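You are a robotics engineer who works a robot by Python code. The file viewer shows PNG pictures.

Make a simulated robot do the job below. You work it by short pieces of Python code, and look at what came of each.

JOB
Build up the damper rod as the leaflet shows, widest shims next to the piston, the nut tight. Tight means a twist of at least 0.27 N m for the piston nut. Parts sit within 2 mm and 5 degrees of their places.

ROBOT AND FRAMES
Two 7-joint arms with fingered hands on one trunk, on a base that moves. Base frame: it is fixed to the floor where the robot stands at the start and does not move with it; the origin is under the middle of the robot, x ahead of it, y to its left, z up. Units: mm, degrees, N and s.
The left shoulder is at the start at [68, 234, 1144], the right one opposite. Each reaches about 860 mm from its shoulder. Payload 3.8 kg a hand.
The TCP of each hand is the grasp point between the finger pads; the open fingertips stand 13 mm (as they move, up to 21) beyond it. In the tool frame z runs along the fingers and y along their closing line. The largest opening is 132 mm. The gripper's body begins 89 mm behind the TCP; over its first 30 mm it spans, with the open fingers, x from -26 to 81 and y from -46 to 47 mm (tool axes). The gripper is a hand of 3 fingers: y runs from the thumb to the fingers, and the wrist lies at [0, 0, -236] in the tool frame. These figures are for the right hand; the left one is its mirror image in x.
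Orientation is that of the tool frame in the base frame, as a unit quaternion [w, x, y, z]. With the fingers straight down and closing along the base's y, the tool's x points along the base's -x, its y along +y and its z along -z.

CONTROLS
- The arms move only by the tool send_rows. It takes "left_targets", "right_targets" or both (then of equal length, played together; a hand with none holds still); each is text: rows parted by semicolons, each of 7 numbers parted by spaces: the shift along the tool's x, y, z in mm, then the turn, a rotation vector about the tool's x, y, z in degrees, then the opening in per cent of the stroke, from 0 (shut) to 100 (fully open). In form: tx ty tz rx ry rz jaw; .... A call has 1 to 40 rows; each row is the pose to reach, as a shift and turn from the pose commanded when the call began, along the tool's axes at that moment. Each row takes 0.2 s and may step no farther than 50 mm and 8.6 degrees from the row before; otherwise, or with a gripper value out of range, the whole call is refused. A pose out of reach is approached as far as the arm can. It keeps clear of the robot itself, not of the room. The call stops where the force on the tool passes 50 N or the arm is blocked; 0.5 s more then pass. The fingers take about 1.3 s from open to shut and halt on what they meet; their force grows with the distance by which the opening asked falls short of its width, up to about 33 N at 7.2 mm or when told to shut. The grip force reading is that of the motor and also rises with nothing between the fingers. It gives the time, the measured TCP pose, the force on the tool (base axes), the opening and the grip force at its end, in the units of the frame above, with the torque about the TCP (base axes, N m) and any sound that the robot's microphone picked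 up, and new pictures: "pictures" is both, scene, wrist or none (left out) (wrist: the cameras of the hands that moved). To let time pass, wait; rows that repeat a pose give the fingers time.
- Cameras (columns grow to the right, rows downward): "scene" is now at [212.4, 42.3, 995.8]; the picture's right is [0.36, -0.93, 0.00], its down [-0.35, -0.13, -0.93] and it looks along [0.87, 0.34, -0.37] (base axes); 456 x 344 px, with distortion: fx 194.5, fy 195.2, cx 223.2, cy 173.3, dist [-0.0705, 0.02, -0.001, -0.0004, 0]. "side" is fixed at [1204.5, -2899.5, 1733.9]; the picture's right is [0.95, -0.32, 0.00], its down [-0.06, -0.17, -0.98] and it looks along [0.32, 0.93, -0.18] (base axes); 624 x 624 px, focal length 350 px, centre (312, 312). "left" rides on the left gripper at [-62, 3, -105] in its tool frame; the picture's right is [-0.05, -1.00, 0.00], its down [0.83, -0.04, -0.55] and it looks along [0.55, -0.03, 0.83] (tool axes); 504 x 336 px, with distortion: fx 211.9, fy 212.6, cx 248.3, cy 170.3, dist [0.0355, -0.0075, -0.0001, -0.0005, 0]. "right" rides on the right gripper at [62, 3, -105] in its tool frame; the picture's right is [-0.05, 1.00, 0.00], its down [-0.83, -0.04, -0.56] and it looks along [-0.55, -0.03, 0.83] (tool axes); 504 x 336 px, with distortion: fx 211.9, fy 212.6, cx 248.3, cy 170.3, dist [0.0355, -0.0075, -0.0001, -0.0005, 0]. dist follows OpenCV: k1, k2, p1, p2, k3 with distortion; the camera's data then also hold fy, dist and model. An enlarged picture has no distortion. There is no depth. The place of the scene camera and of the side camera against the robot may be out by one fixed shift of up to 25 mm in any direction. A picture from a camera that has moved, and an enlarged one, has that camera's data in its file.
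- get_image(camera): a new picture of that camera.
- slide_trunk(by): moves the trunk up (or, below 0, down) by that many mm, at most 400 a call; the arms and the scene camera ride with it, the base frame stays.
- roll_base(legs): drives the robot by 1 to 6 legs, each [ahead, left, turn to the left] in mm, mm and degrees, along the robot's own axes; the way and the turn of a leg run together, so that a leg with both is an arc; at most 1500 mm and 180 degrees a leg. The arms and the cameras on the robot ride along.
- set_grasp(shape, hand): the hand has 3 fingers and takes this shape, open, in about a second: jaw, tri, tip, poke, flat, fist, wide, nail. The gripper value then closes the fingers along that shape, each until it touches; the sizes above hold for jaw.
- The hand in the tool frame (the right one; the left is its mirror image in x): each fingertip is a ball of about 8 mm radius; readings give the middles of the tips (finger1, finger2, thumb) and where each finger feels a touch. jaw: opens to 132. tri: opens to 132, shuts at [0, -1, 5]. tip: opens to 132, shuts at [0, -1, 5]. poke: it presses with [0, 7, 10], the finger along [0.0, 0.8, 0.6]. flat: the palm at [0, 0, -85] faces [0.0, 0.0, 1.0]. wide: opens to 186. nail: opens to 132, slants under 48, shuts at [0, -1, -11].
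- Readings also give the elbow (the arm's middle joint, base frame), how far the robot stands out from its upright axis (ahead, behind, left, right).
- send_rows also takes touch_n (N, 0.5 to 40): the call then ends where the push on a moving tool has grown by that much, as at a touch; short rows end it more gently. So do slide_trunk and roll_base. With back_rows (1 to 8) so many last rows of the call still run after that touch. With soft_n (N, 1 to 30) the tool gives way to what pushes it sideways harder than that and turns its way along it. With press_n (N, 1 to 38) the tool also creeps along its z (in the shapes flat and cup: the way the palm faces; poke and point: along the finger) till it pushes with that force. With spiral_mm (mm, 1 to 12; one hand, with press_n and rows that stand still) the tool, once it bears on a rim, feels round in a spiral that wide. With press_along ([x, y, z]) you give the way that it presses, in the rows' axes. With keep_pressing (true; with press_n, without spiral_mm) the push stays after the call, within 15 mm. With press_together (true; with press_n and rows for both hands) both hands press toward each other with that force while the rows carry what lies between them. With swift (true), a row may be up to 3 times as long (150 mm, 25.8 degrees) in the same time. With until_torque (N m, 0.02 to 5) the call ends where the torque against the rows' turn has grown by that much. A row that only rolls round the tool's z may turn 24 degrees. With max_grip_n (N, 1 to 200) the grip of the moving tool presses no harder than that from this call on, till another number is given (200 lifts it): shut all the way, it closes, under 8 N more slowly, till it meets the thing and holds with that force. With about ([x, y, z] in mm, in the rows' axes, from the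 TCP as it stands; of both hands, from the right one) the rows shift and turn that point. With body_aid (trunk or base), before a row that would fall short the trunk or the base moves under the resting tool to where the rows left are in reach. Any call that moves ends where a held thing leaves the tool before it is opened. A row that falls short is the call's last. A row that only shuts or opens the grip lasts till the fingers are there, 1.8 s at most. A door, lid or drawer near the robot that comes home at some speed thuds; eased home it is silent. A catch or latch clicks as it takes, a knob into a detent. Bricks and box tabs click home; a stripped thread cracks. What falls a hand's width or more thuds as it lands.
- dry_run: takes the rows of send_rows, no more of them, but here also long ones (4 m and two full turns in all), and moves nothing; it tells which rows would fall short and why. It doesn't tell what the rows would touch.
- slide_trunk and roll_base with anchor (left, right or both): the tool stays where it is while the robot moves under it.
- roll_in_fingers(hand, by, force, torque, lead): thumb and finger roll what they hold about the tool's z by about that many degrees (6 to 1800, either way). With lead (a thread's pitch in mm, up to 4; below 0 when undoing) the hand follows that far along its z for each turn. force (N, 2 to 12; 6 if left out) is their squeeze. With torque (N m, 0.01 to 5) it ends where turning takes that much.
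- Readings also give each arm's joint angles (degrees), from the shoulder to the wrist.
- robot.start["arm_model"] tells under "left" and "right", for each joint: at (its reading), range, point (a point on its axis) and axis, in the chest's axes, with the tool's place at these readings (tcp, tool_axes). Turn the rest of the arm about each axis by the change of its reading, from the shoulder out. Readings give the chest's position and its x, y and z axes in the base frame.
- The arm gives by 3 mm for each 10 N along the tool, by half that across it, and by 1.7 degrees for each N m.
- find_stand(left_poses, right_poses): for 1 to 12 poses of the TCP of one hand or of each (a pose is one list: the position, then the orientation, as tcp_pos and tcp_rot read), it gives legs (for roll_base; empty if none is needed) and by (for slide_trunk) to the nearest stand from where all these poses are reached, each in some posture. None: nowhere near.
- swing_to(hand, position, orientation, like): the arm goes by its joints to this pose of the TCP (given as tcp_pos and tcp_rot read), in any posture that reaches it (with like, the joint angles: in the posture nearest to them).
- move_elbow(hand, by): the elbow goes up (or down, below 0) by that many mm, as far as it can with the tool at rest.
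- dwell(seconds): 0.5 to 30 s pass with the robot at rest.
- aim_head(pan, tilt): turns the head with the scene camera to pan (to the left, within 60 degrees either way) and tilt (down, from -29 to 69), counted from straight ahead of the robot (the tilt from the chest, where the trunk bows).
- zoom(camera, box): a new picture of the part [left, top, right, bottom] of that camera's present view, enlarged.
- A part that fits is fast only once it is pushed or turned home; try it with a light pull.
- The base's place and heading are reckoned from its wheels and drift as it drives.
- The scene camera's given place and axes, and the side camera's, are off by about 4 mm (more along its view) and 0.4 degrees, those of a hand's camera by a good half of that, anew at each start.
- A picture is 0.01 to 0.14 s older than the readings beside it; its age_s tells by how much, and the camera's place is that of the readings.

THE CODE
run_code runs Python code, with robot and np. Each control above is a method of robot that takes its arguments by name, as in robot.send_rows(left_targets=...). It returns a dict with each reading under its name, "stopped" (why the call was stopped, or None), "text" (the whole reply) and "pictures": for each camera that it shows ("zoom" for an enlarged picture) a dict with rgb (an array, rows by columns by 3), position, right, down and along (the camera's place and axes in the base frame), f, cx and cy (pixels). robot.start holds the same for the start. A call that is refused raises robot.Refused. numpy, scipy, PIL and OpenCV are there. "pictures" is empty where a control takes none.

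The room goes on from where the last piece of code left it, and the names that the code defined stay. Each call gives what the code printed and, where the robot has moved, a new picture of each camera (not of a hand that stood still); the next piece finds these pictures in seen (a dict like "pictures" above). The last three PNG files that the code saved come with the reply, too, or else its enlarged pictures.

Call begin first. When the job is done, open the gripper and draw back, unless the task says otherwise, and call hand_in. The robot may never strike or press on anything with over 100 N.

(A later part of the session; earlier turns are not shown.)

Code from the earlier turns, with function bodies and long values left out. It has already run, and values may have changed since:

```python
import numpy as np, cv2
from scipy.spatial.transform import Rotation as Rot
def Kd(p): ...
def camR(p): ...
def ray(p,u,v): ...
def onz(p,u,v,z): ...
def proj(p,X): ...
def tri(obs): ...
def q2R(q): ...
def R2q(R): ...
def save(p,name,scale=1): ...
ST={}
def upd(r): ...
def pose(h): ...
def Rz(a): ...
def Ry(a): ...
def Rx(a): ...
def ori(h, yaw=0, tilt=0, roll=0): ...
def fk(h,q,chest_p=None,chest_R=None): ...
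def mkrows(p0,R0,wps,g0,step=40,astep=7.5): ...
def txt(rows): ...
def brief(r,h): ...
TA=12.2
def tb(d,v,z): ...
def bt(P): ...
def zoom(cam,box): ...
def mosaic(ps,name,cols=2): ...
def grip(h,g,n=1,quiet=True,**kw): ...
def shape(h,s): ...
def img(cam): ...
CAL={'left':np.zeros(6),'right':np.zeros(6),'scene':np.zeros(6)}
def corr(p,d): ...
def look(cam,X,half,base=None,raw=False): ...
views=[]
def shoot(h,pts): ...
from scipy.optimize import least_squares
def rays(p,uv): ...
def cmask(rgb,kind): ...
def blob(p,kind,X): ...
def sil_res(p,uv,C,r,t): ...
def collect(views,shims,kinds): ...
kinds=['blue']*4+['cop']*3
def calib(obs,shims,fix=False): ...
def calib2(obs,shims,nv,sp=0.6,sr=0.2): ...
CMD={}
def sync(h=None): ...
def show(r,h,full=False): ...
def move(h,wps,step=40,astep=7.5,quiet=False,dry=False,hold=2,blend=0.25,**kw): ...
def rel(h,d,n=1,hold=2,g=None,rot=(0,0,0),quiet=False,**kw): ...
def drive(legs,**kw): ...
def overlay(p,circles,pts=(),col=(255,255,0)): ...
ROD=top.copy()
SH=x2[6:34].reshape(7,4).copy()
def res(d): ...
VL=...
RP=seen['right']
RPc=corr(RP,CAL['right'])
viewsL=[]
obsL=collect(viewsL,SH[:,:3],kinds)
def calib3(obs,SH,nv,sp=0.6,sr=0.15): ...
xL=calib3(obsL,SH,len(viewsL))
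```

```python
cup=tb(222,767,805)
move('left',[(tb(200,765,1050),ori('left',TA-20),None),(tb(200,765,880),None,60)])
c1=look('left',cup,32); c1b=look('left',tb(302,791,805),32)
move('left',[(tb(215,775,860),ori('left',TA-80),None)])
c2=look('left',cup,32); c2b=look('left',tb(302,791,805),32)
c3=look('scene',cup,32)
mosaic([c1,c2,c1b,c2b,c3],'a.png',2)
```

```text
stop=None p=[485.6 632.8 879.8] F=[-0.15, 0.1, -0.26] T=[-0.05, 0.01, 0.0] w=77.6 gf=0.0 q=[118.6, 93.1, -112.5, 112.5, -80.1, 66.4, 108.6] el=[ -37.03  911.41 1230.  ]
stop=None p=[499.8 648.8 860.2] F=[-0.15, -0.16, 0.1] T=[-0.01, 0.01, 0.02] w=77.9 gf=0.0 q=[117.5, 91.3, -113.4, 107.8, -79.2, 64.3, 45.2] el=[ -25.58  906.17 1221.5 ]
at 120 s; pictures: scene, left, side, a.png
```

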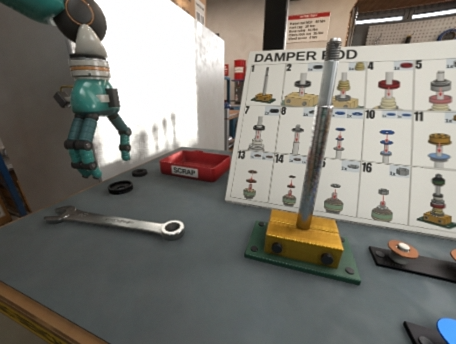

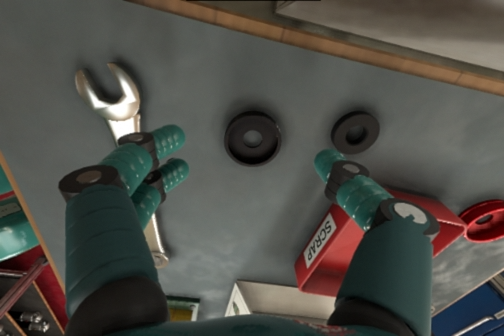

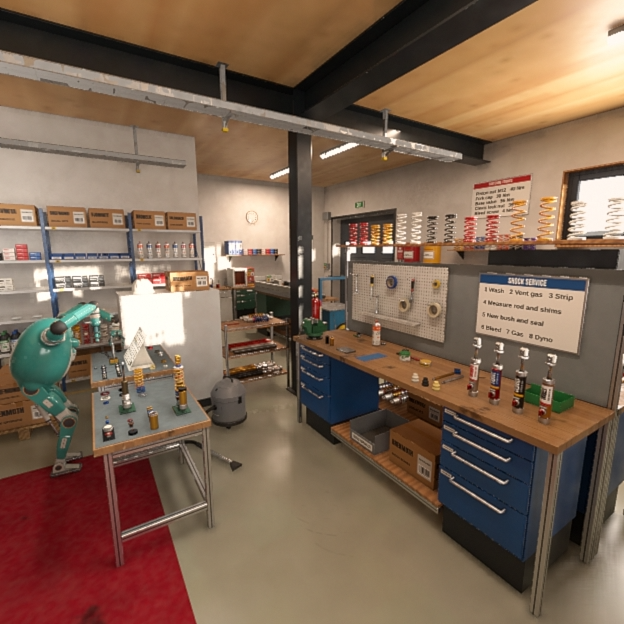

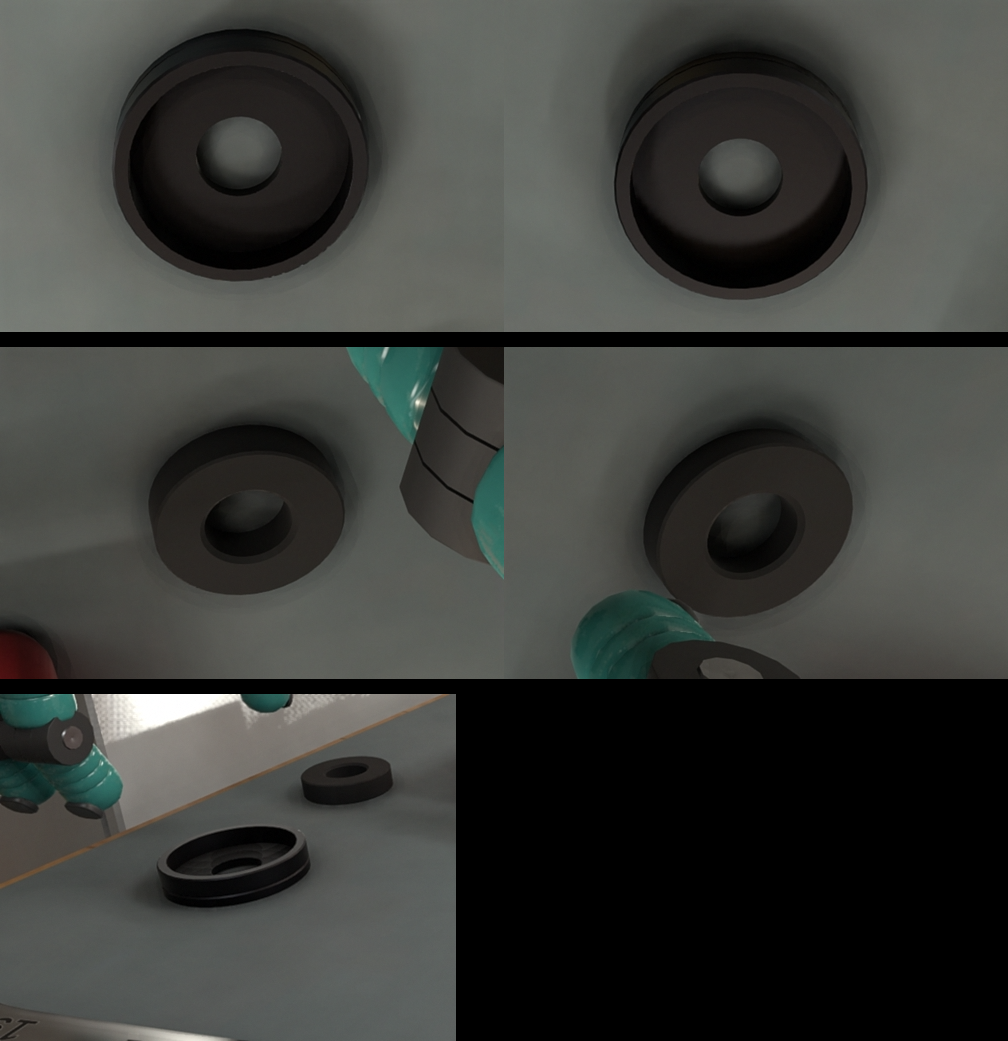

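```python
helper7 = r'''
ZT=800.5
def circ(p,uv,z=None,r=None):
    o,w=rays(p,uv)
    def P(zz): return o+w*((zz-o[2])/w[:,2])[:,None]
    z0=z if z is not None else o[2]-120
    X=P(z0); c=X.mean(0); r0=np.linalg.norm(X-c,axis=1).mean()
    s=least_squares(lambda y: np.hypot(X[:,0]-y[0],X[:,1]-y[1])-y[2],[c[0],c[1],r0]).x
    C=np.array([s[0],s[1],z0]); rr=s[2]
    if z is None: C=o+(C-o)*r/rr; rr=r
    return C,rr
def edgefit(p,C,r,z=None,sr=6,pol=0,arc=None,fixr=False,it=2,chan=None):
    # refine a horizontal circle on image edges. pol=+1: brighter outside; fixr: radius fixed, depth free
    g=np.asarray(p['rgb']).astype(np.float32); g=g.mean(2) if chan is None else g@np.array(chan,np.float32)
    g=cv2.GaussianBlur(g,(0,0),0.9); C=np.array(C,float); rr=r
    for k in range(it):
        a=np.radians(np.arange(0,360,4.)); E=np.c_[np.cos(a),np.sin(a),0*a]
        uv=proj(p,C+rr*E); uv2=proj(p,C+(rr+.1)*E); n=uv2-uv; n/=np.linalg.norm(n,axis=1)[:,None]
        if arc is not None:
            c0=proj(p,C); ang=np.degrees(np.arctan2(-(uv-c0)[:,1],(uv-c0)[:,0]))%360
            m=np.zeros(len(a),bool)
            for lo,hi in arc: m|=((ang-lo)%360)<=((hi-lo)%360 or 360)
            uv,n=uv[m],n[m]
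        s=np.arange(-sr,sr+.01,.25); XY=uv[:,None,:]+s[None,:,None]*n[:,None,:]
        prof=cv2.remap(g,XY[...,0].astype(np.float32),XY[...,1].astype(np.float32),cv2.INTER_LINEAR)
        d=np.gradient(prof,axis=1); d=np.abs(d) if pol==0 else d*pol
        j=d.argmax(1); pts=uv+s[j][:,None]*n; st=d.max(1); m=st>0.3*np.median(st); pts=pts[m]
        o,w=rays(p,pts); X=o+w*((C[2]-o[2])/w[:,2])[:,None]
        f=least_squares(lambda y: np.hypot(X[:,0]-y[0],X[:,1]-y[1])-y[2],[C[0],C[1],rr],loss='cauchy',f_scale=0.12)
        C[:2]=f.x[:2]; rr=f.x[2]; inl=np.mean(np.abs(f.fun)<0.2); sr=max(2.5,sr/2)
    if fixr: C=o+(C-o)*r/rr; rr=r
    return C,rr,round(float(inl),2)
def totool(h,p,X):
    # X (as seen in corrected picture p) in the tool frame, free of pose-reading noise
    Xc=camR(p)@(np.array(X)-p['position']); return CT[h][1]@Xc+CT[h][0]
'''
open('helpers.py','a').write(helper7); exec(helper7)
# camera mount in tool frame (average over views)
CT={}
for h,vs in (('right',views),('left',viewsL)):
    ps=[];Rs=[]
    for v in vs:
        b=corr(v['base'],CAL[h]); p,R=v['pose']; ps.append(R.T@(b['position']-p)); Rs.append(R.T@camR(b).T)
    CT[h]=(np.mean(ps,0),Rot.from_matrix(Rs).mean().as_matrix()); print(h,CT[h][0],np.std(ps,0),CT[h][1].T)
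for z in (808,810,812):
    print(z,circ(c1,[(114,165),(368,160),(240,281),(240,51)],z),circ(c2,[(615-504,186),(867-504,186),(741-504,299),(741-504,72)],z))
print('hole',circ(c1,[(197,153),(282,153),(240,116),(240,196)],803.5),circ(c2,[(698-504,177),(783-504,177),(741-504,138),(741-504,216)],803.5))
print('bottom edge', onz(c1,240,29,ZT),onz(c2,741-504,52,ZT))
for z in (807,809,811):
    print(z,circ(c1b,[(155,530-347),(343,515-347),(240,595-347),(255,451-347)],z),circ(c2b,[(659-504,560-347),(852-504,500-347),(722-504,617-347),(790-504,446-347)],z))
print(circ(c1b,[(205,528-347),(291,518-347),(245,557-347),(250,488-347)],809))
```

```text
right [  62.53    3.11 -105.03] [1.02 0.96 0.85] [[-0.05  1.    0.  ]
 [-0.83 -0.04 -0.56]
 [-0.56 -0.03  0.83]]
left [ -67.58    5.1  -110.12] [0.95 0.36 0.57] [[-0.05 -1.    0.  ]
 [ 0.83 -0.04 -0.56]
 [ 0.56 -0.03  0.83]]
808 (array([507.93, 639.32, 808.  ]), np.float64(24.021520383555544)) (array([507.23, 636.24, 808.  ]), np.float64(24.04247575881607))
810 (array([506.93, 639.31, 810.  ]), np.float64(23.757595404755133)) (array([506.77, 637.13, 810.  ]), np.float64(23.745557426665258))
812 (array([505.94, 639.3 , 812.  ]), np.float64(23.49367042595469)) (array([506.31, 638.01, 812.  ]), np.float64(23.448639094514768))
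hole (array([506.61, 639.3 , 803.5 ]), np.float64(8.31560747550979)) (array([506.69, 637.32, 803.5 ]), np.float64(8.312779980798357))
bottom edge [482.56 640.99 800.5 ] [496.37 658.9  800.5 ]
807 (array([582.5 , 680.78, 807.  ]), np.float64(18.013971056042344)) (array([582.11, 678.22, 807.  ]), np.float64(17.793825358333258))
809 (array([580.7 , 680.32, 809.  ]), np.float64(17.817132490195068)) (array([580.74, 678.59, 809.  ]), np.float64(17.575424830844355))
811 (array([578.89, 679.86, 811.  ]), np.float64(17.62029392434544)) (array([579.37, 678.95, 811.  ]), np.float64(17.357024303355544))
(array([579.98, 680.18, 809.  ]), np.float64(8.34053568261394))
at 120 s; pictures: none, as the robot has not moved
```

```python
cup=np.array([506.8,638.3,810.3])
def wpc(w): return float(np.clip(w/1.32,0,100))
move('left',[(cup+[0,0,35],ori('left',TA-20),wpc(60))])
p=look('left',cup,40); C,r,q=edgefit(p,cup,23.7,sr=10,pol=1,arc=[(180,360)]); print(C,r,q,totool('left',p,C))
print(pose('left')[0],p['position']-pose('left')[1]@CT['left'][0])
r=move('left',[(cup+[0,0,9],None,None)],step=10)
r=move('left',[([cup[0],cup[1],811],None,None)],step=1,touch_n=2.0,hold=0)
p2=look('left',cup,40); C,r,q=edgefit(p2,cup,23.7,sr=10,pol=1,arc=[(180,360)]); print(C,r,q,totool('left',p2,C))
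mosaic([overlay(p,[(cup,23.7)]),overlay(p2,[(C,r)])],'a.png')
print(ST['left_fingertips'])
```

```text
stop=None p=[507.4 637.1 845.9] F=[0.42, 0.22, -0.18] T=[0.01, -0.02, -0.03] w=60.1 gf=0.1 q=[116.6, 88.2, -114.9, 106.9, -79.5, 61.6, 107.0] el=[  -5.89  899.77 1219.8 ]
[506.53 638.7  810.3 ] 23.632268634755963 0.21 [-1.87 -1.15 35.42]
[507.4 637.1 845.9] [508.2  636.99 845.7 ]
stop=None p=[507.2 639.4 818.3] F=[0.34, 0.28, -0.13] T=[0.01, 0.0, 0.01] w=60.1 gf=0.1 q=[113.0, 86.3, -115.4, 105.9, -81.2, 57.9, 107.5] el=[   2.33  896.15 1207.3 ]
stop=Y:stopped in row 8 (left hand): the force on the tool changed by as much as was asked; the commanded pose now li p=[507.2 638.  814.3] F=[-0.4, 0.7, 0.9] T=[-0.02, 0.04, 0.04] w=60.1 gf=0.0 q=[112.5, 85.9, -115.3, 105.7, -81.4, 57.4, 107.7] el=[   5.33  897.24 1207.5 ]
[511.   638.52 810.3 ] 22.77085475766902 0.25 [ 4.5  -1.89  3.3 ]
[[-11.6, 38.2, 5.6], [12.3, 38.6, 4.8], [0.0, -39.1, 4.1]]
at 126 s; pictures: scene, left, side, a.png
```

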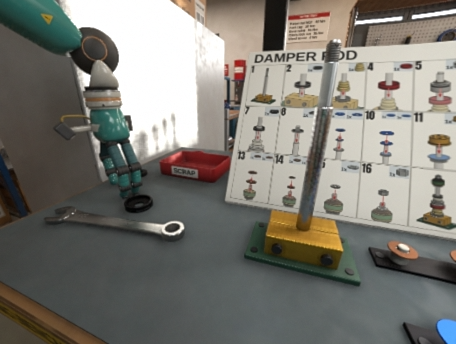

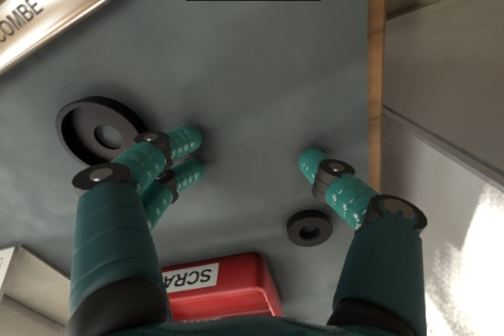

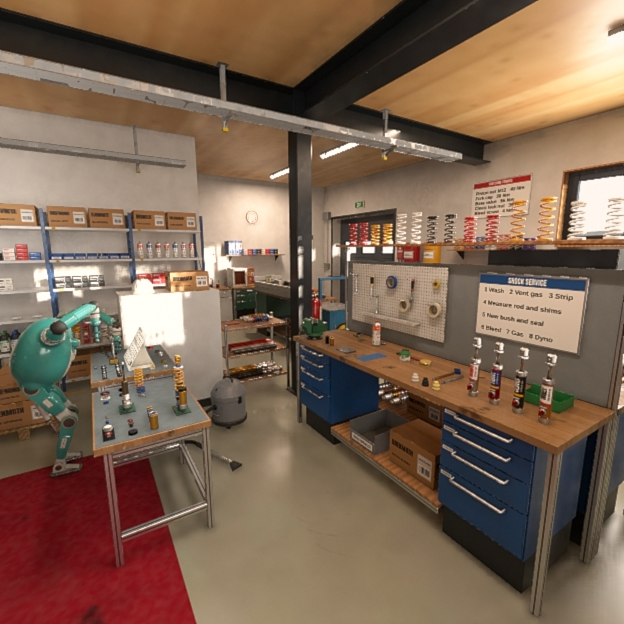

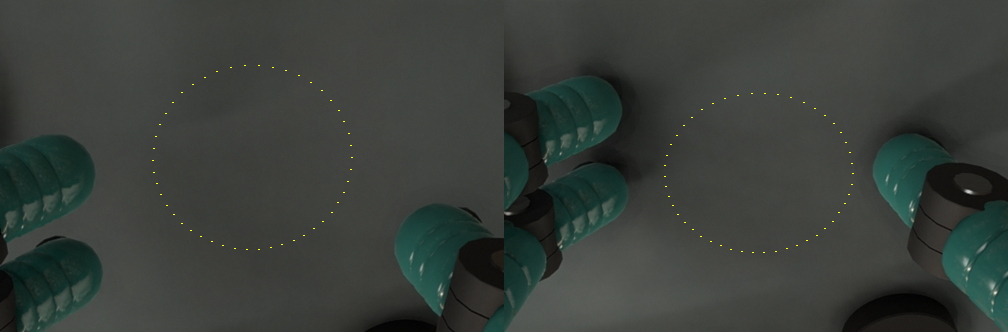

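```python
print(r if False else '')
pc=corr(seen['left'],CAL['left']); cup=onz(pc,101,134,810.3); print(cup,bt(cup))
r=move('left',[([506.8,638.3,860],None,None)],step=10); print(r['text'][-700:])
move('left',[([cup[0],cup[1],860],ori('left',TA-20),None)])
p=look('left',cup,36); C,rr,q=edgefit(p,cup,23.7,sr=14,pol=1,arc=[(180,360)],it=3); print(C,rr,q,totool('left',p,C),bt(C))
mosaic([overlay(p,[(C,rr)]),look('scene',C,60)],'a.png')
```

```text
[482.73 552.58 810.3 ] [178.59 685.32 810.3 ]
stop=None p=[506.9 638.8 859.2] F=[-0.55, 0.07, 0.26] T=[-0.01, 0.0, -0.01] w=60.1 gf=0.1 q=[116.8, 89.6, -112.6, 107.5, -79.1, 64.2, 106.5] el=[ -13.79  902.5  1222.4 ]
ght_force: [0.4, -0.3, 0.7]
right_mean force: [-0.51, -0.1, 0.34]
right_ft_torque: [0.01, -0.01, 0.0]
right_grip_width: 131.8
right_finger_force: 0.0
right_shape: jaw
right_fingertips: [[11.8, 73.6, 5.3], [-11.9, 73.6, 5.1], [-0.3, -75.7, 4.1]]
right_joint angles: [106.1, 107.8, -50.9, 124.8, 123.8, -106.6, -39.9]
right_elbow: [363.7, -315.7, 1240.2]
left joints allow a turn about the tool's z of: [280.0, -60.0]
trunk travel left (down, up): [-422.0, 60.0]
robot x, y, heading: [133.3, 184.7, 11.6]
stands out: [512.0, 280.0, 585.0, 610.0]
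chest position: [155.6, 188.6, 1124.6]
chest axes: [[0.9169, 0.1901, -0.3509], [-0.203, 0.9792, 0.0], [0.3436, 0.0712, 0.9364]]
head pan, tilt: [21.2, 21.8]
stop=None p=[483.3 553.  859.3] F=[0.19, -0.36, -0.13] T=[-0.01, 0.04, 0.0] w=60.1 gf=0.0 q=[119.4, 85.3, -112.9, 121.0, -84.4, 62.8, 125.6] el=[   3.14  889.94 1227.9 ]
[486.68 551.83 810.3 ] 24.20818354588179 0.33 [ 3.19  0.72 48.74] [182.29 683.75 810.3 ]
at 129 s; pictures: scene, left, side, a.png
```

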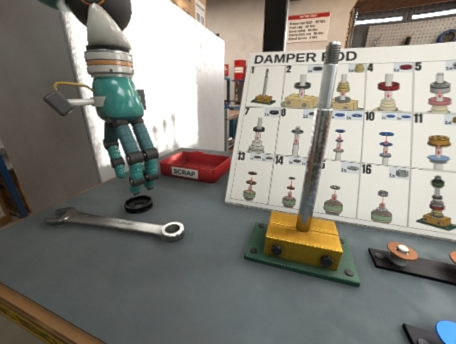

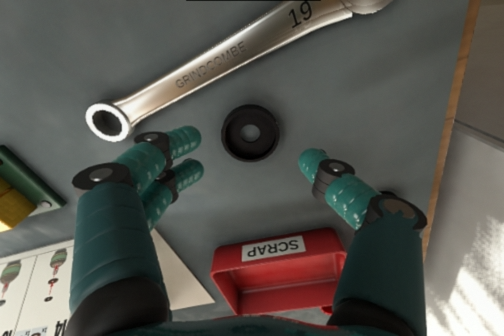

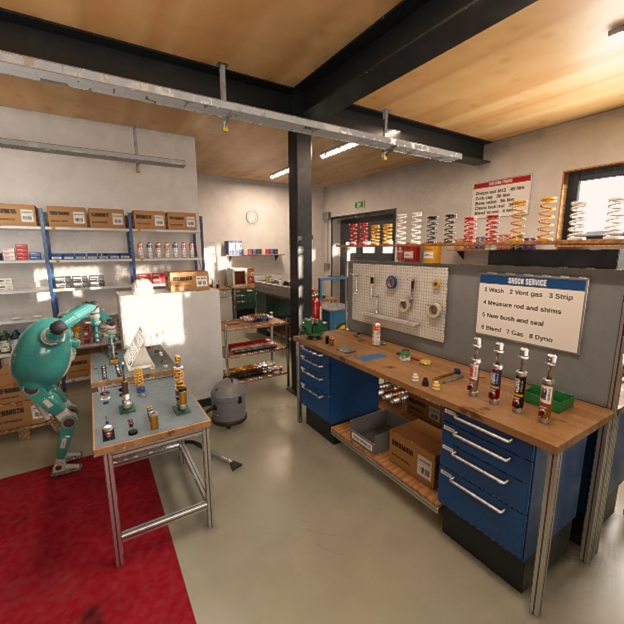

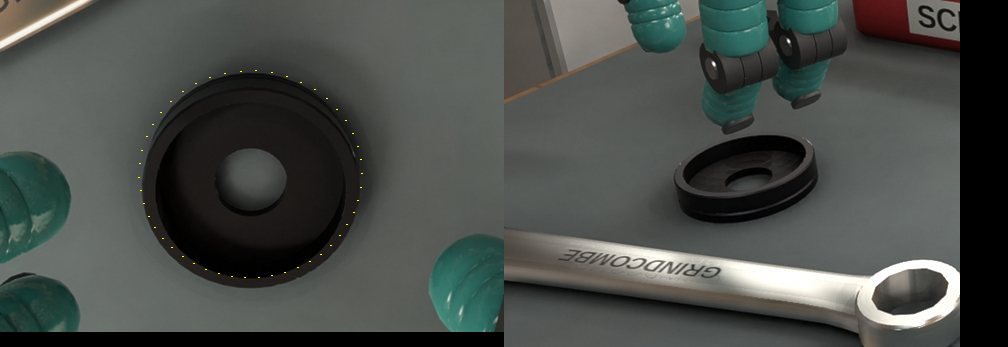

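```python
C,rr=circ(p,[(144,190),(360,185),(252,288),(250,89)],810.3); print(C,rr)
C,rr,q=edgefit(p,C,rr,sr=4,pol=1,arc=[(170,370)]); print(C,rr,q)
cup=C.copy()
move('left',[(cup+[0,0,22],ori('left',TA+5),wpc(60))],step=15)
p=look('left',cup,36); C,rr,q=edgefit(p,cup,23.7,sr=12,pol=1,arc=[(170,370)],it=3); print(C,rr,q,totool('left',p,C),bt(C))
mosaic([overlay(p,[(C,rr)]),look('scene',C,60)],'a.png')
```

```text
[490.01 552.02 810.3 ] 23.772824393808246
[489.76 551.7  810.3 ] 23.906957461520225 1.0
stop=None p=[488.8 553.5 832.5] F=[0.09, -0.07, 0.2] T=[0.03, 0.02, -0.01] w=60.1 gf=0.0 q=[115.6, 82.5, -113.0, 119.1, -87.3, 59.8, 151.8] el=[  18.56  878.93 1217.7 ]
[489.78 549.9  810.3 ] 24.005869354194594 0.96 [ 0.01  0.74 22.31] [184.91 681.21 810.3 ]
at 130 s; pictures: scene, left, side, a.png
```

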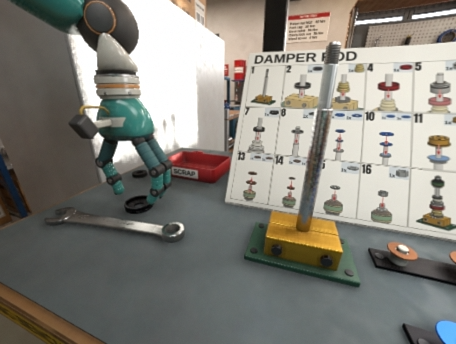

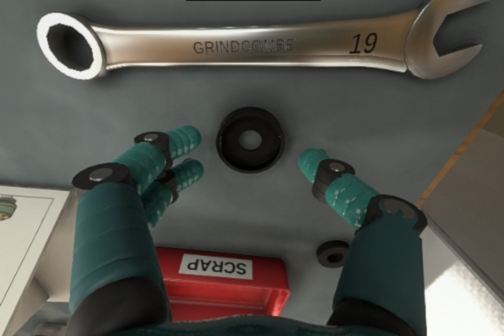

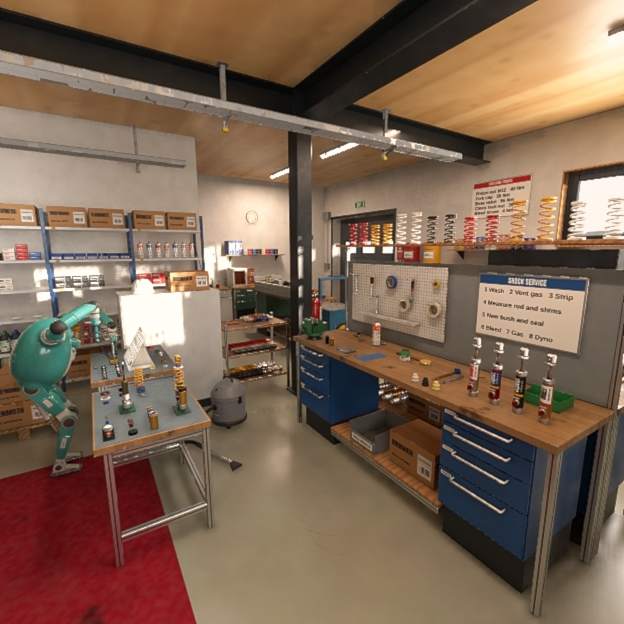

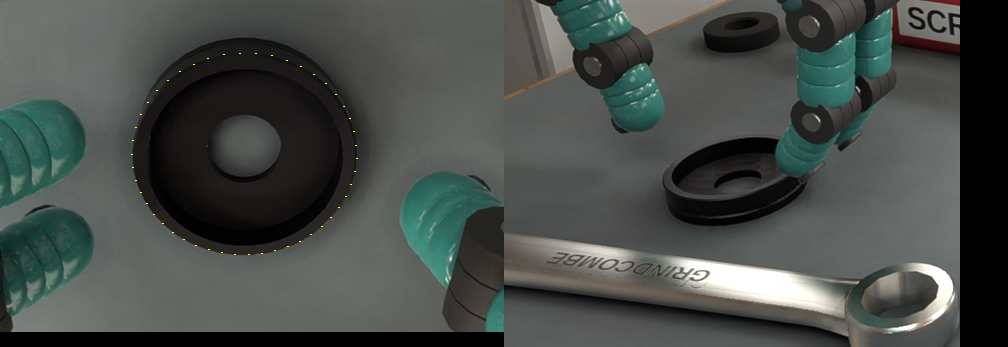

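```python
rel('left',(0,0,-14),n=2,hold=0)
rel('left',(0,0,-8),n=8,hold=0,touch_n=2.0)
rel('left',(0,0,0.8),hold=1)
r=grip('left',wpc(36),n=3,max_grip_n=10); show(r,'left'); print(ST['left_fingertips'])
pa=look('left',cup,36)
rel('left',(0,0,24),n=4)
print(ST['left_fingertips'])
X=CMD['left'][0]+[0,0,-3.8]
pb=look('left',X,36); C,rr,q=edgefit(pb,X,24,sr=10,pol=1,arc=[(215,325)],it=3); print(C,rr,q,totool('left',pb,C))
mosaic([pa,overlay(pb,[(C,rr)]),look('scene',X,40)],'a.png',3)
```

```text
stop=None p=[489.4 550.4 819.6] F=[-0.1, -0.1, 0.6] T=[-0.01, 0.0, 0.0] w=60.1 gf=0.0
stop=Y:stopped in row 6 (left hand): the force on the tool changed by as much as was asked; the commanded pose now li p=[488.6 550.2 815.2] F=[-0.3, 0.3, 1.2] T=[-0.01, -0.01, -0.02] w=59.9 gf=0.2
   | left_touch: [[-13.3, 38.4, 14.3], -, -]
stop=None p=[488.6 550.7 815.2] F=[0.2, -0.4, 0.6] T=[-0.02, 0.0, -0.02] w=60.0 gf=0.0
stop=None p=[488.7 550.8 815.1] F=[0.07, -0.1, 0.08] T=[0.0, -0.01, -0.01] w=41.4 gf=9.8
   | left_touch: [[-9.5, 23.7, 4.6], [10.4, 22.6, 5.3], [0.2, -22.2, 5.3]]
[[-12.7, 29.5, 4.8], [11.9, 28.5, 5.0], [0.0, -28.6, 3.8]]
stop=None p=[490.7 552.1 841. ] F=[0.31, -0.07, 0.41] T=[0.01, 0.0, -0.01] w=41.4 gf=10.5
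   | left_touch: [[-8.7, 24.0, 5.0], [9.8, 22.9, 5.1], [-0.7, -23.1, 4.3]]
[[-12.7, 29.5, 4.8], [11.9, 28.5, 5.0], [0.0, -28.6, 3.8]]
[490.9  550.22 836.2 ] 23.704944442690444 0.96 [-0.08  1.72  4.31]
at 136 s; pictures: scene, left, side, a.png
```

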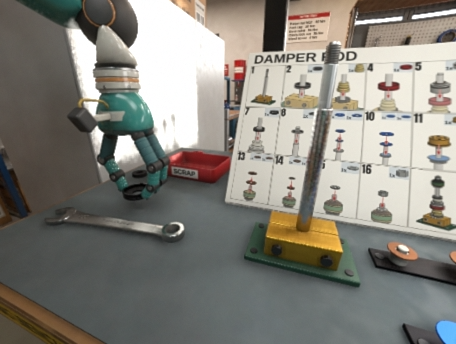

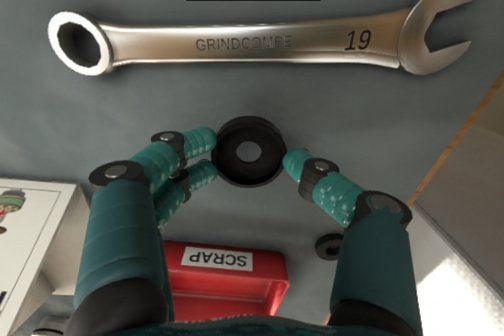

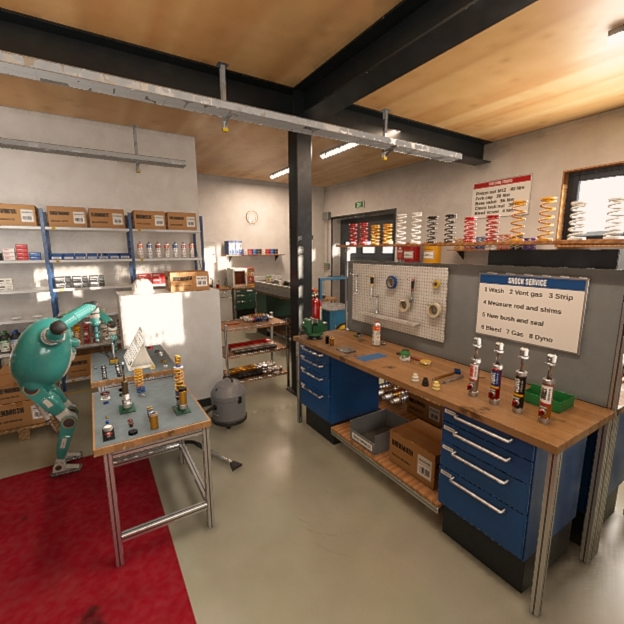

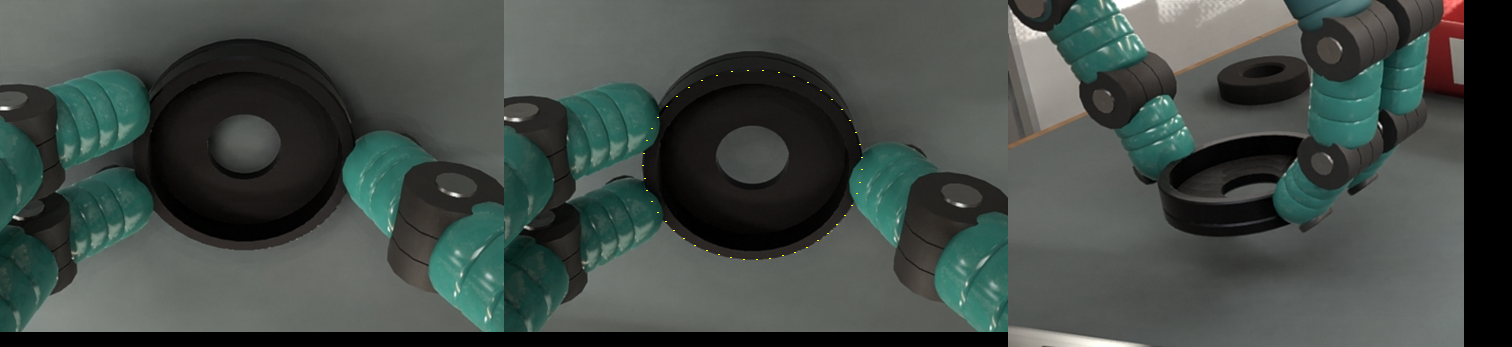

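```python
helper8 = r'''
def tp(h,p):
    q=dict(p); q['position']=CT[h][0].copy(); q['right'],q['down'],q['along']=CT[h][1].T; return q
def tlook(h,Xt,half=16):
    b=tp(h,img(h)); u,v=proj(b,Xt); dist=(np.array(Xt)-b['position'])@b['along']
    H,W=b['rgb'].shape[:2]; hh=max(half*b['f']/dist,H/12); hw=hh*W/H
    z=zoom(h,[u-hw,v-hh,u+hw,v+hh]); return tp(h,z)
def t2b(h,Xt): return CMD[h][0]+CMD[h][1]@np.array(Xt,float)
def b2t(h,X): return CMD[h][1].T@(np.array(X,float)-CMD[h][0])
def relt(h,d,**kw): return rel(h,CMD[h][1]@np.array(d,float),**kw)
def wpc(w): return float(np.clip(w/1.32,0,100))
def head(pan,tilt): return upd(robot.aim_head(pan=pan,tilt=tilt))
'''
open('helpers.py','a').write(helper8); exec(helper8)
t0=tlook('left',[0,1.7,10],26)
H,hr,q=edgefit(t0,[0,1.7,11.3],8.3,sr=8,pol=-1,arc=[(10,170)],it=3); print(H,hr,q)
H2,hr2,q=edgefit(t0,[0,1.7,14.3],8.3,sr=8,pol=-1,arc=[(200,340)],it=3); print(H2,hr2,q)
move('left',[([CMD['left'][0][0],CMD['left'][0][1],1065],None,None),(ROD+[0,0,37]+Rz(TA)@[0,45,0],ori('left',TA-45),None)],step=30)
head(-3,8)
t1=tlook('left',b2t('left',ROD),20)
s1=look('scene',ROD+[0,20,10],45)
mosaic([overlay(t0,[(H,hr),(H2,hr2)]),overlay(t1,[(b2t('left',ROD),4.3)]),overlay(s1,[(ROD,4.3)])],'a.png',3)
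```

```text
[-0.01  1.75 11.3 ] 8.311955773673258 1.0
[ 0.11  1.7  14.3 ] 8.277190171058514 1.0
stop=None p=[ 522.8  332.9 1064.4] F=[-0.05, 0.04, -0.12] T=[0.0, 0.0, -0.02] w=41.4 gf=10.3 q=[138.3, 57.5, -90.0, 108.0, -59.4, 84.5, 121.6] el=[  76.22  747.17 1313.6 ]
   | left_touch: [[-9.3, 24.6, 4.7], [10.3, 23.0, 5.1], [0.1, -21.8, 3.0]]
at 141 s; pictures: scene, left, side, a.png
```

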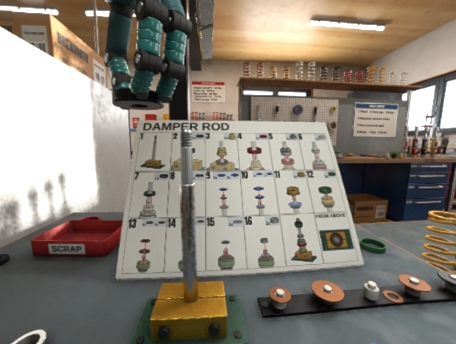

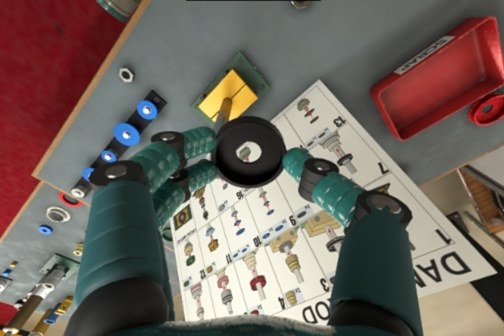

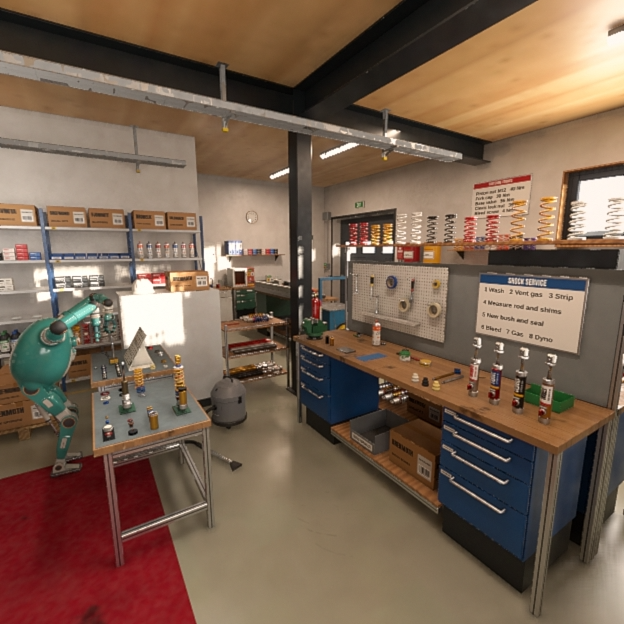

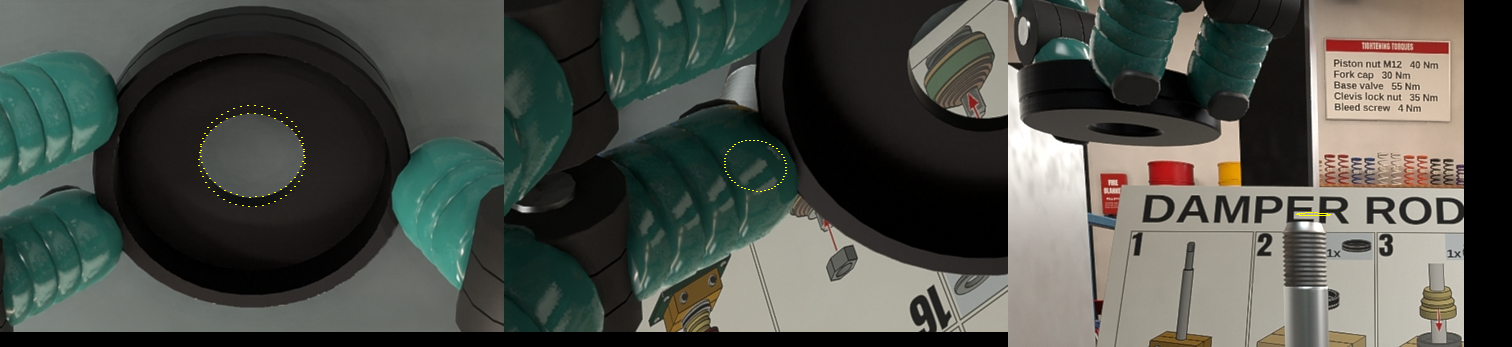

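```python
SCS=np.array([-8.37,-3.59,-7.14])
def slook(X,half):
    b=img('scene'); CAL['scene']=np.r_[camR(b)@SCS,0.21,0,0]; return look('scene',X,half,b)
R=CMD['left'][1]
move('left',[(ROD-R@np.array([-36,1.7,25.]),None,None)],step=15)
Xt=b2t('left',ROD); t1=tlook('left',Xt,12)
s1=slook(ROD+[0,0,5],30)
print(Xt,proj(t1,Xt))
save(overlay(t1,[(Xt,4.3),(Xt+[0,0,3],5.9)]),'a.png',2); save(overlay(s1,[(ROD,4.3)]),'b.png',2)
```

```text
stop=None p=[ 565.7  272.4 1052.9] F=[0.18, 0.09, 0.1] T=[-0.01, -0.04, 0.01] w=41.4 gf=9.6 q=[137.0, 44.2, -90.0, 94.9, -60.5, 84.0, 121.6] el=[ 104.    677.42 1306.  ]
   | left_touch: [[-8.9, 23.5, 4.9], [9.6, 23.0, 5.7], [0.5, -23.0, 3.3]]
[-36.11   2.62  24.93] [251.8  164.99]
at 143 s; pictures: scene, left, side, a.png, b.png
```

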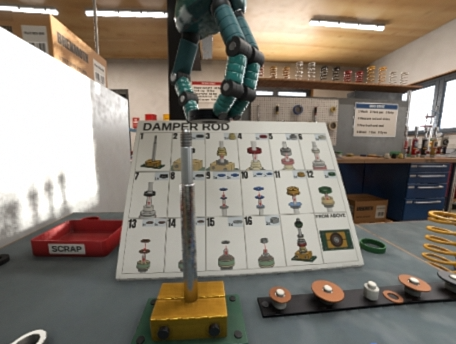

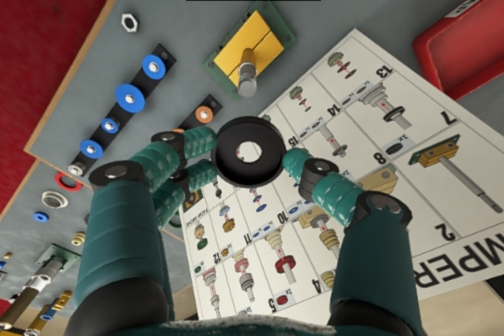

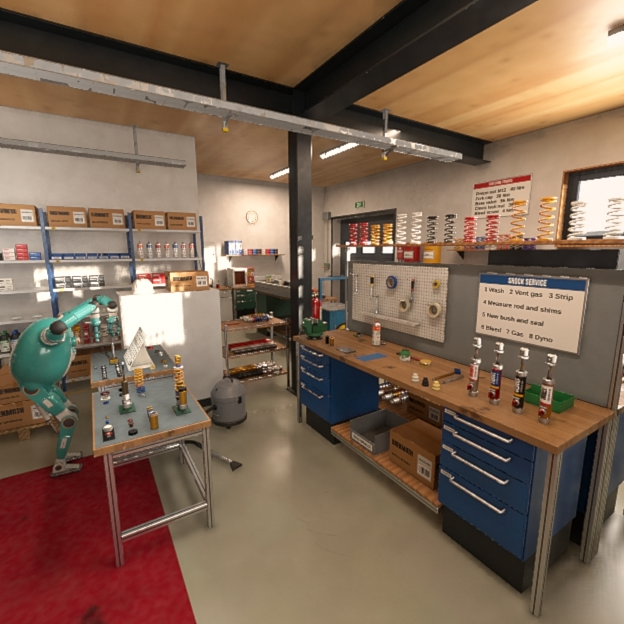

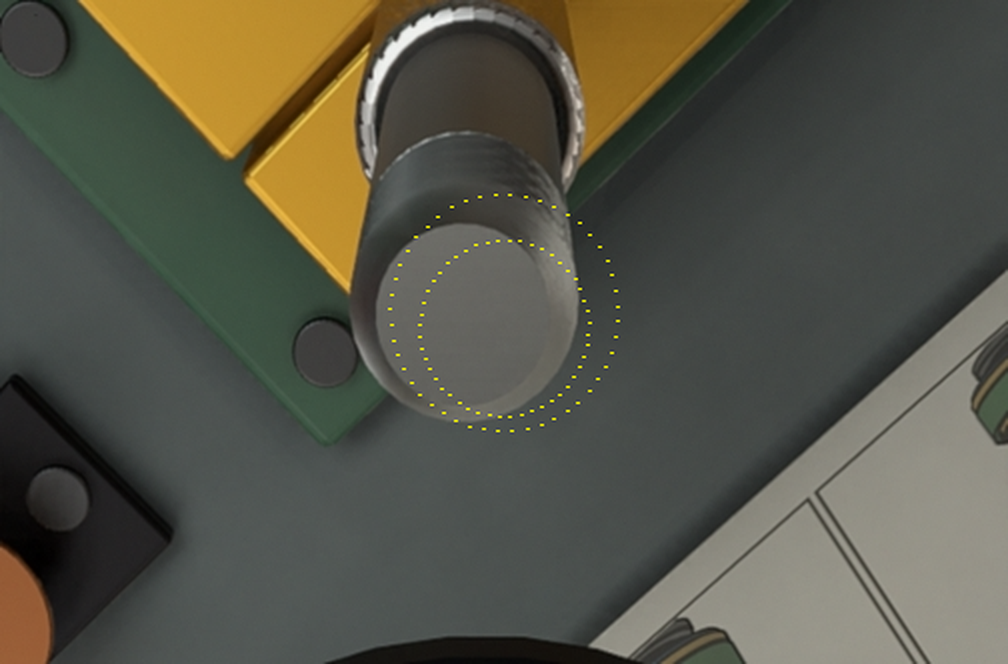

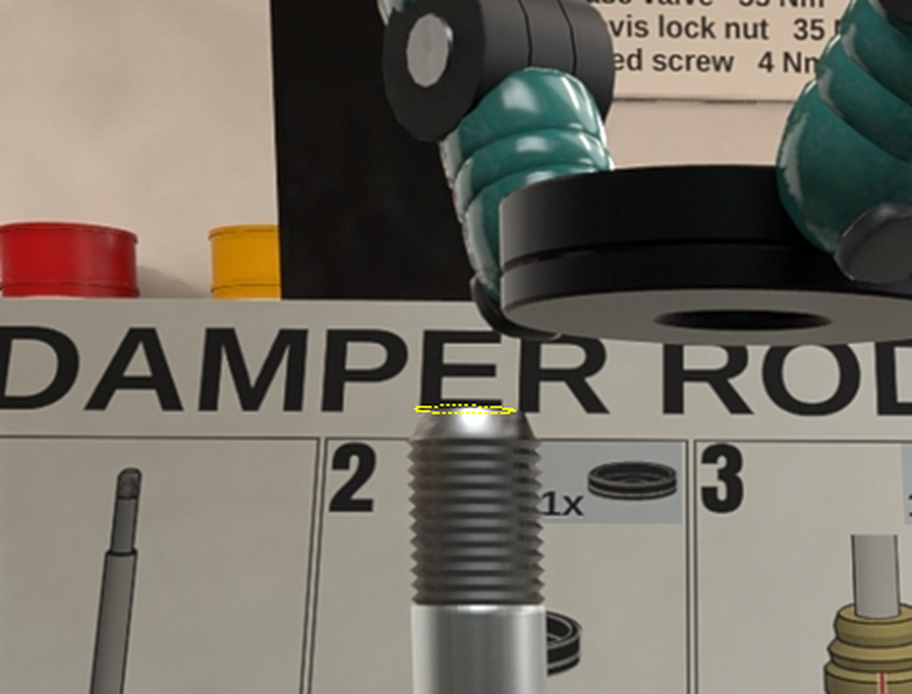

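```python
Xt=onz(t1,231.5,156,24.9); print(Xt,t2b('left',Xt),bt(t2b('left',Xt)))
HOLE=np.array([0.05,1.72,14.3])
ROD=t2b('left',Xt)
relt('left',[Xt[0]-HOLE[0],Xt[1]-HOLE[1],0],n=3,hold=0,quiet=True)
relt('left',[0,0,7.6],n=3)
Xt=b2t('left',ROD); t1=tlook('left',HOLE,12); s1=slook(ROD+[0,0,3],30)
print(Xt,proj(t1,Xt))
save(overlay(t1,[(Xt,4.3),(HOLE,8.3),(HOLE-[0,0,3],8.3)]),'a.png',2); save(s1,'b.png',2)
```

```text
[-36.89   4.73  24.9 ] [ 530.42  286.24 1028.12] [ 168.91  414.92 1028.12]
stop=None p=[ 531.   289.4 1044. ] F=[-0.25, 0.07, -0.39] T=[-0.02, -0.01, 0.0] w=41.4 gf=9.9
   | left_touch: [[-9.3, 23.8, 5.6], [10.3, 22.3, 5.4], [-0.2, -23.3, 3.5]]
[ 0.05  1.72 17.3 ] [251.8 152.8]
at 145 s; pictures: scene, left, side, a.png, b.png
```

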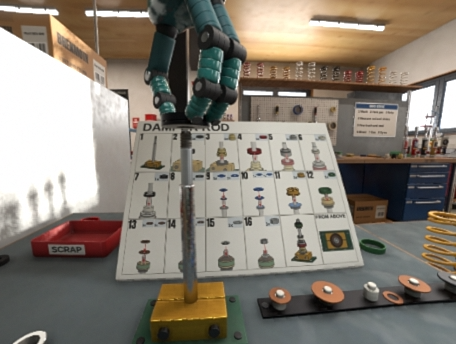

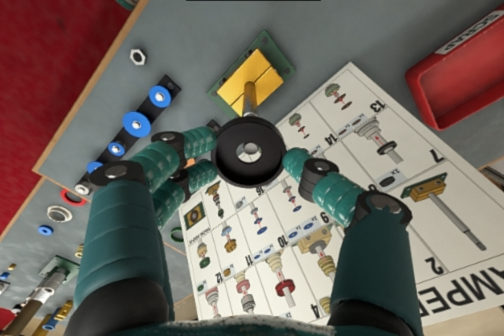

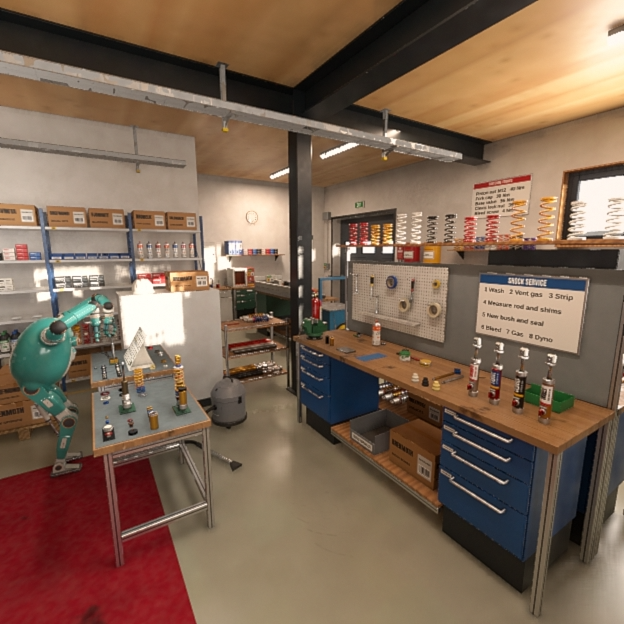

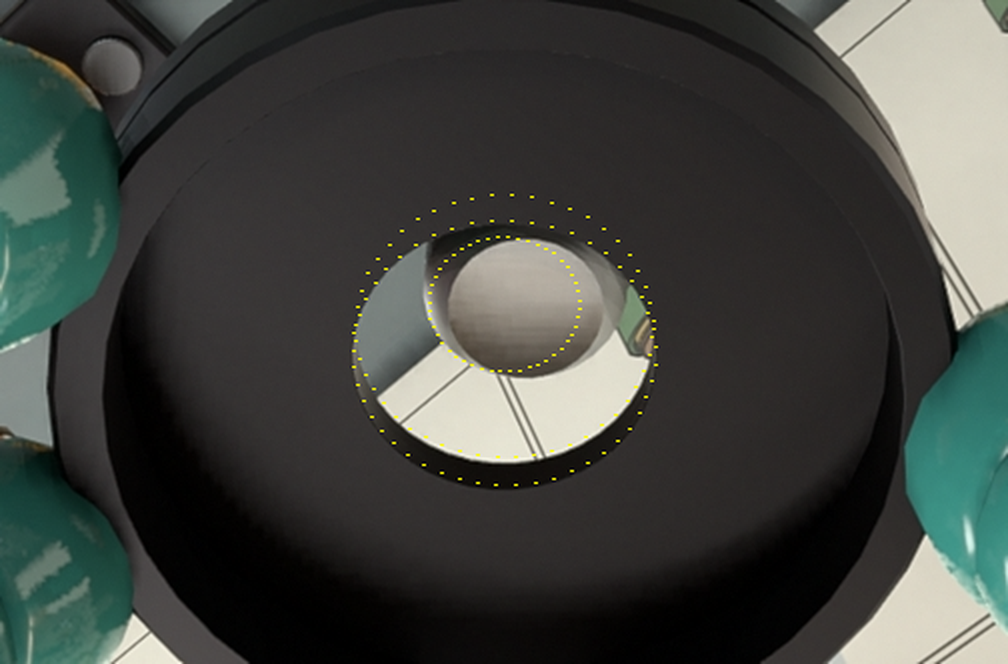

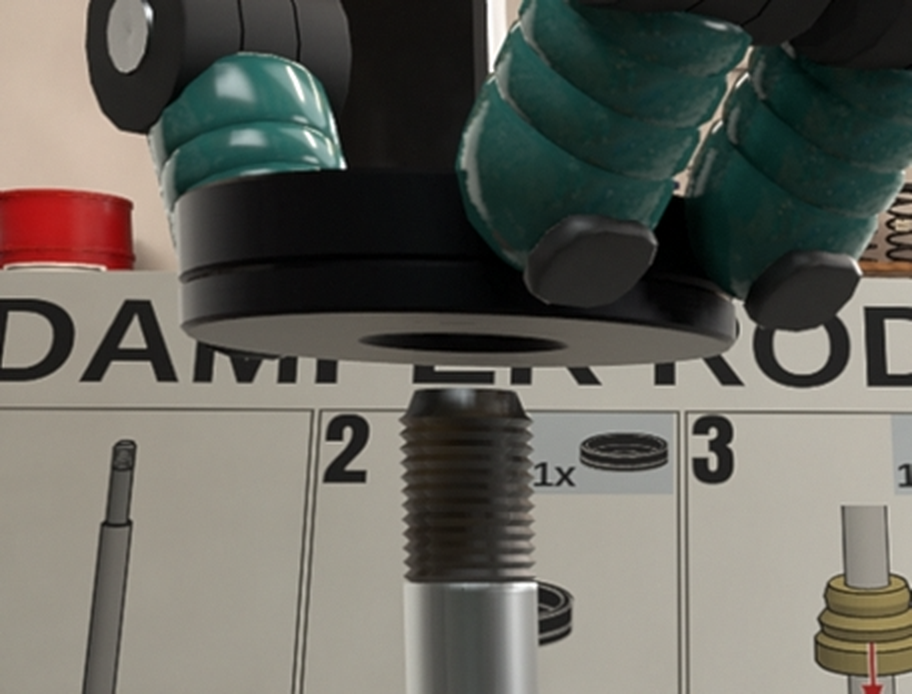

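```python
Xt=onz(t1,263,154,18.3); print(Xt)
relt('left',[Xt[0]-HOLE[0],Xt[1]-HOLE[1],0],n=1,hold=0,quiet=True)
ROD=t2b('left',[HOLE[0],HOLE[1],18.3])
rel('left',[0,0,-12],n=6,touch_n=3,hold=0)
t1=tlook('left',HOLE,12); Xa=b2t('left',ROD)
r=rel('left',[0,0,-43],n=14,touch_n=3,hold=0)
t2=tlook('left',HOLE,12); s1=slook(ROD-[0,0,50],30); Xt=b2t('left',ROD); print(Xa,Xt)
mosaic([overlay(t1,[(Xa,4.3),(HOLE,8.3),(HOLE-[0,0,3],8.3)]),overlay(t2,[(Xt+[0,0,54],8),(HOLE-[0,0,3],8.3)]),s1],'a.png',3)
```

```text
[ 0.67  0.4  18.3 ]
stop=None p=[ 532.3  289.6 1034.1] F=[-0.6, 0.2, -0.4] T=[0.0, 0.01, 0.01] w=41.4 gf=9.8
   | left_touch: [[-9.0, 24.4, 5.0], [9.6, 22.9, 4.6], [0.1, -23.4, 3.9]]
stop=None p=[532.6 288.  990.1] F=[0.0, -0.1, -1.0] T=[0.01, -0.01, -0.02] w=41.4 gf=9.8
   | left_touch: [[-8.4, 23.6, 4.3], [10.0, 23.3, 4.8], [-0.6, -22.5, 4.4]]
[0.07 1.73 6.3 ] [  0.13   1.75 -36.7 ]
at 150 s; pictures: scene, left, side, a.png
```

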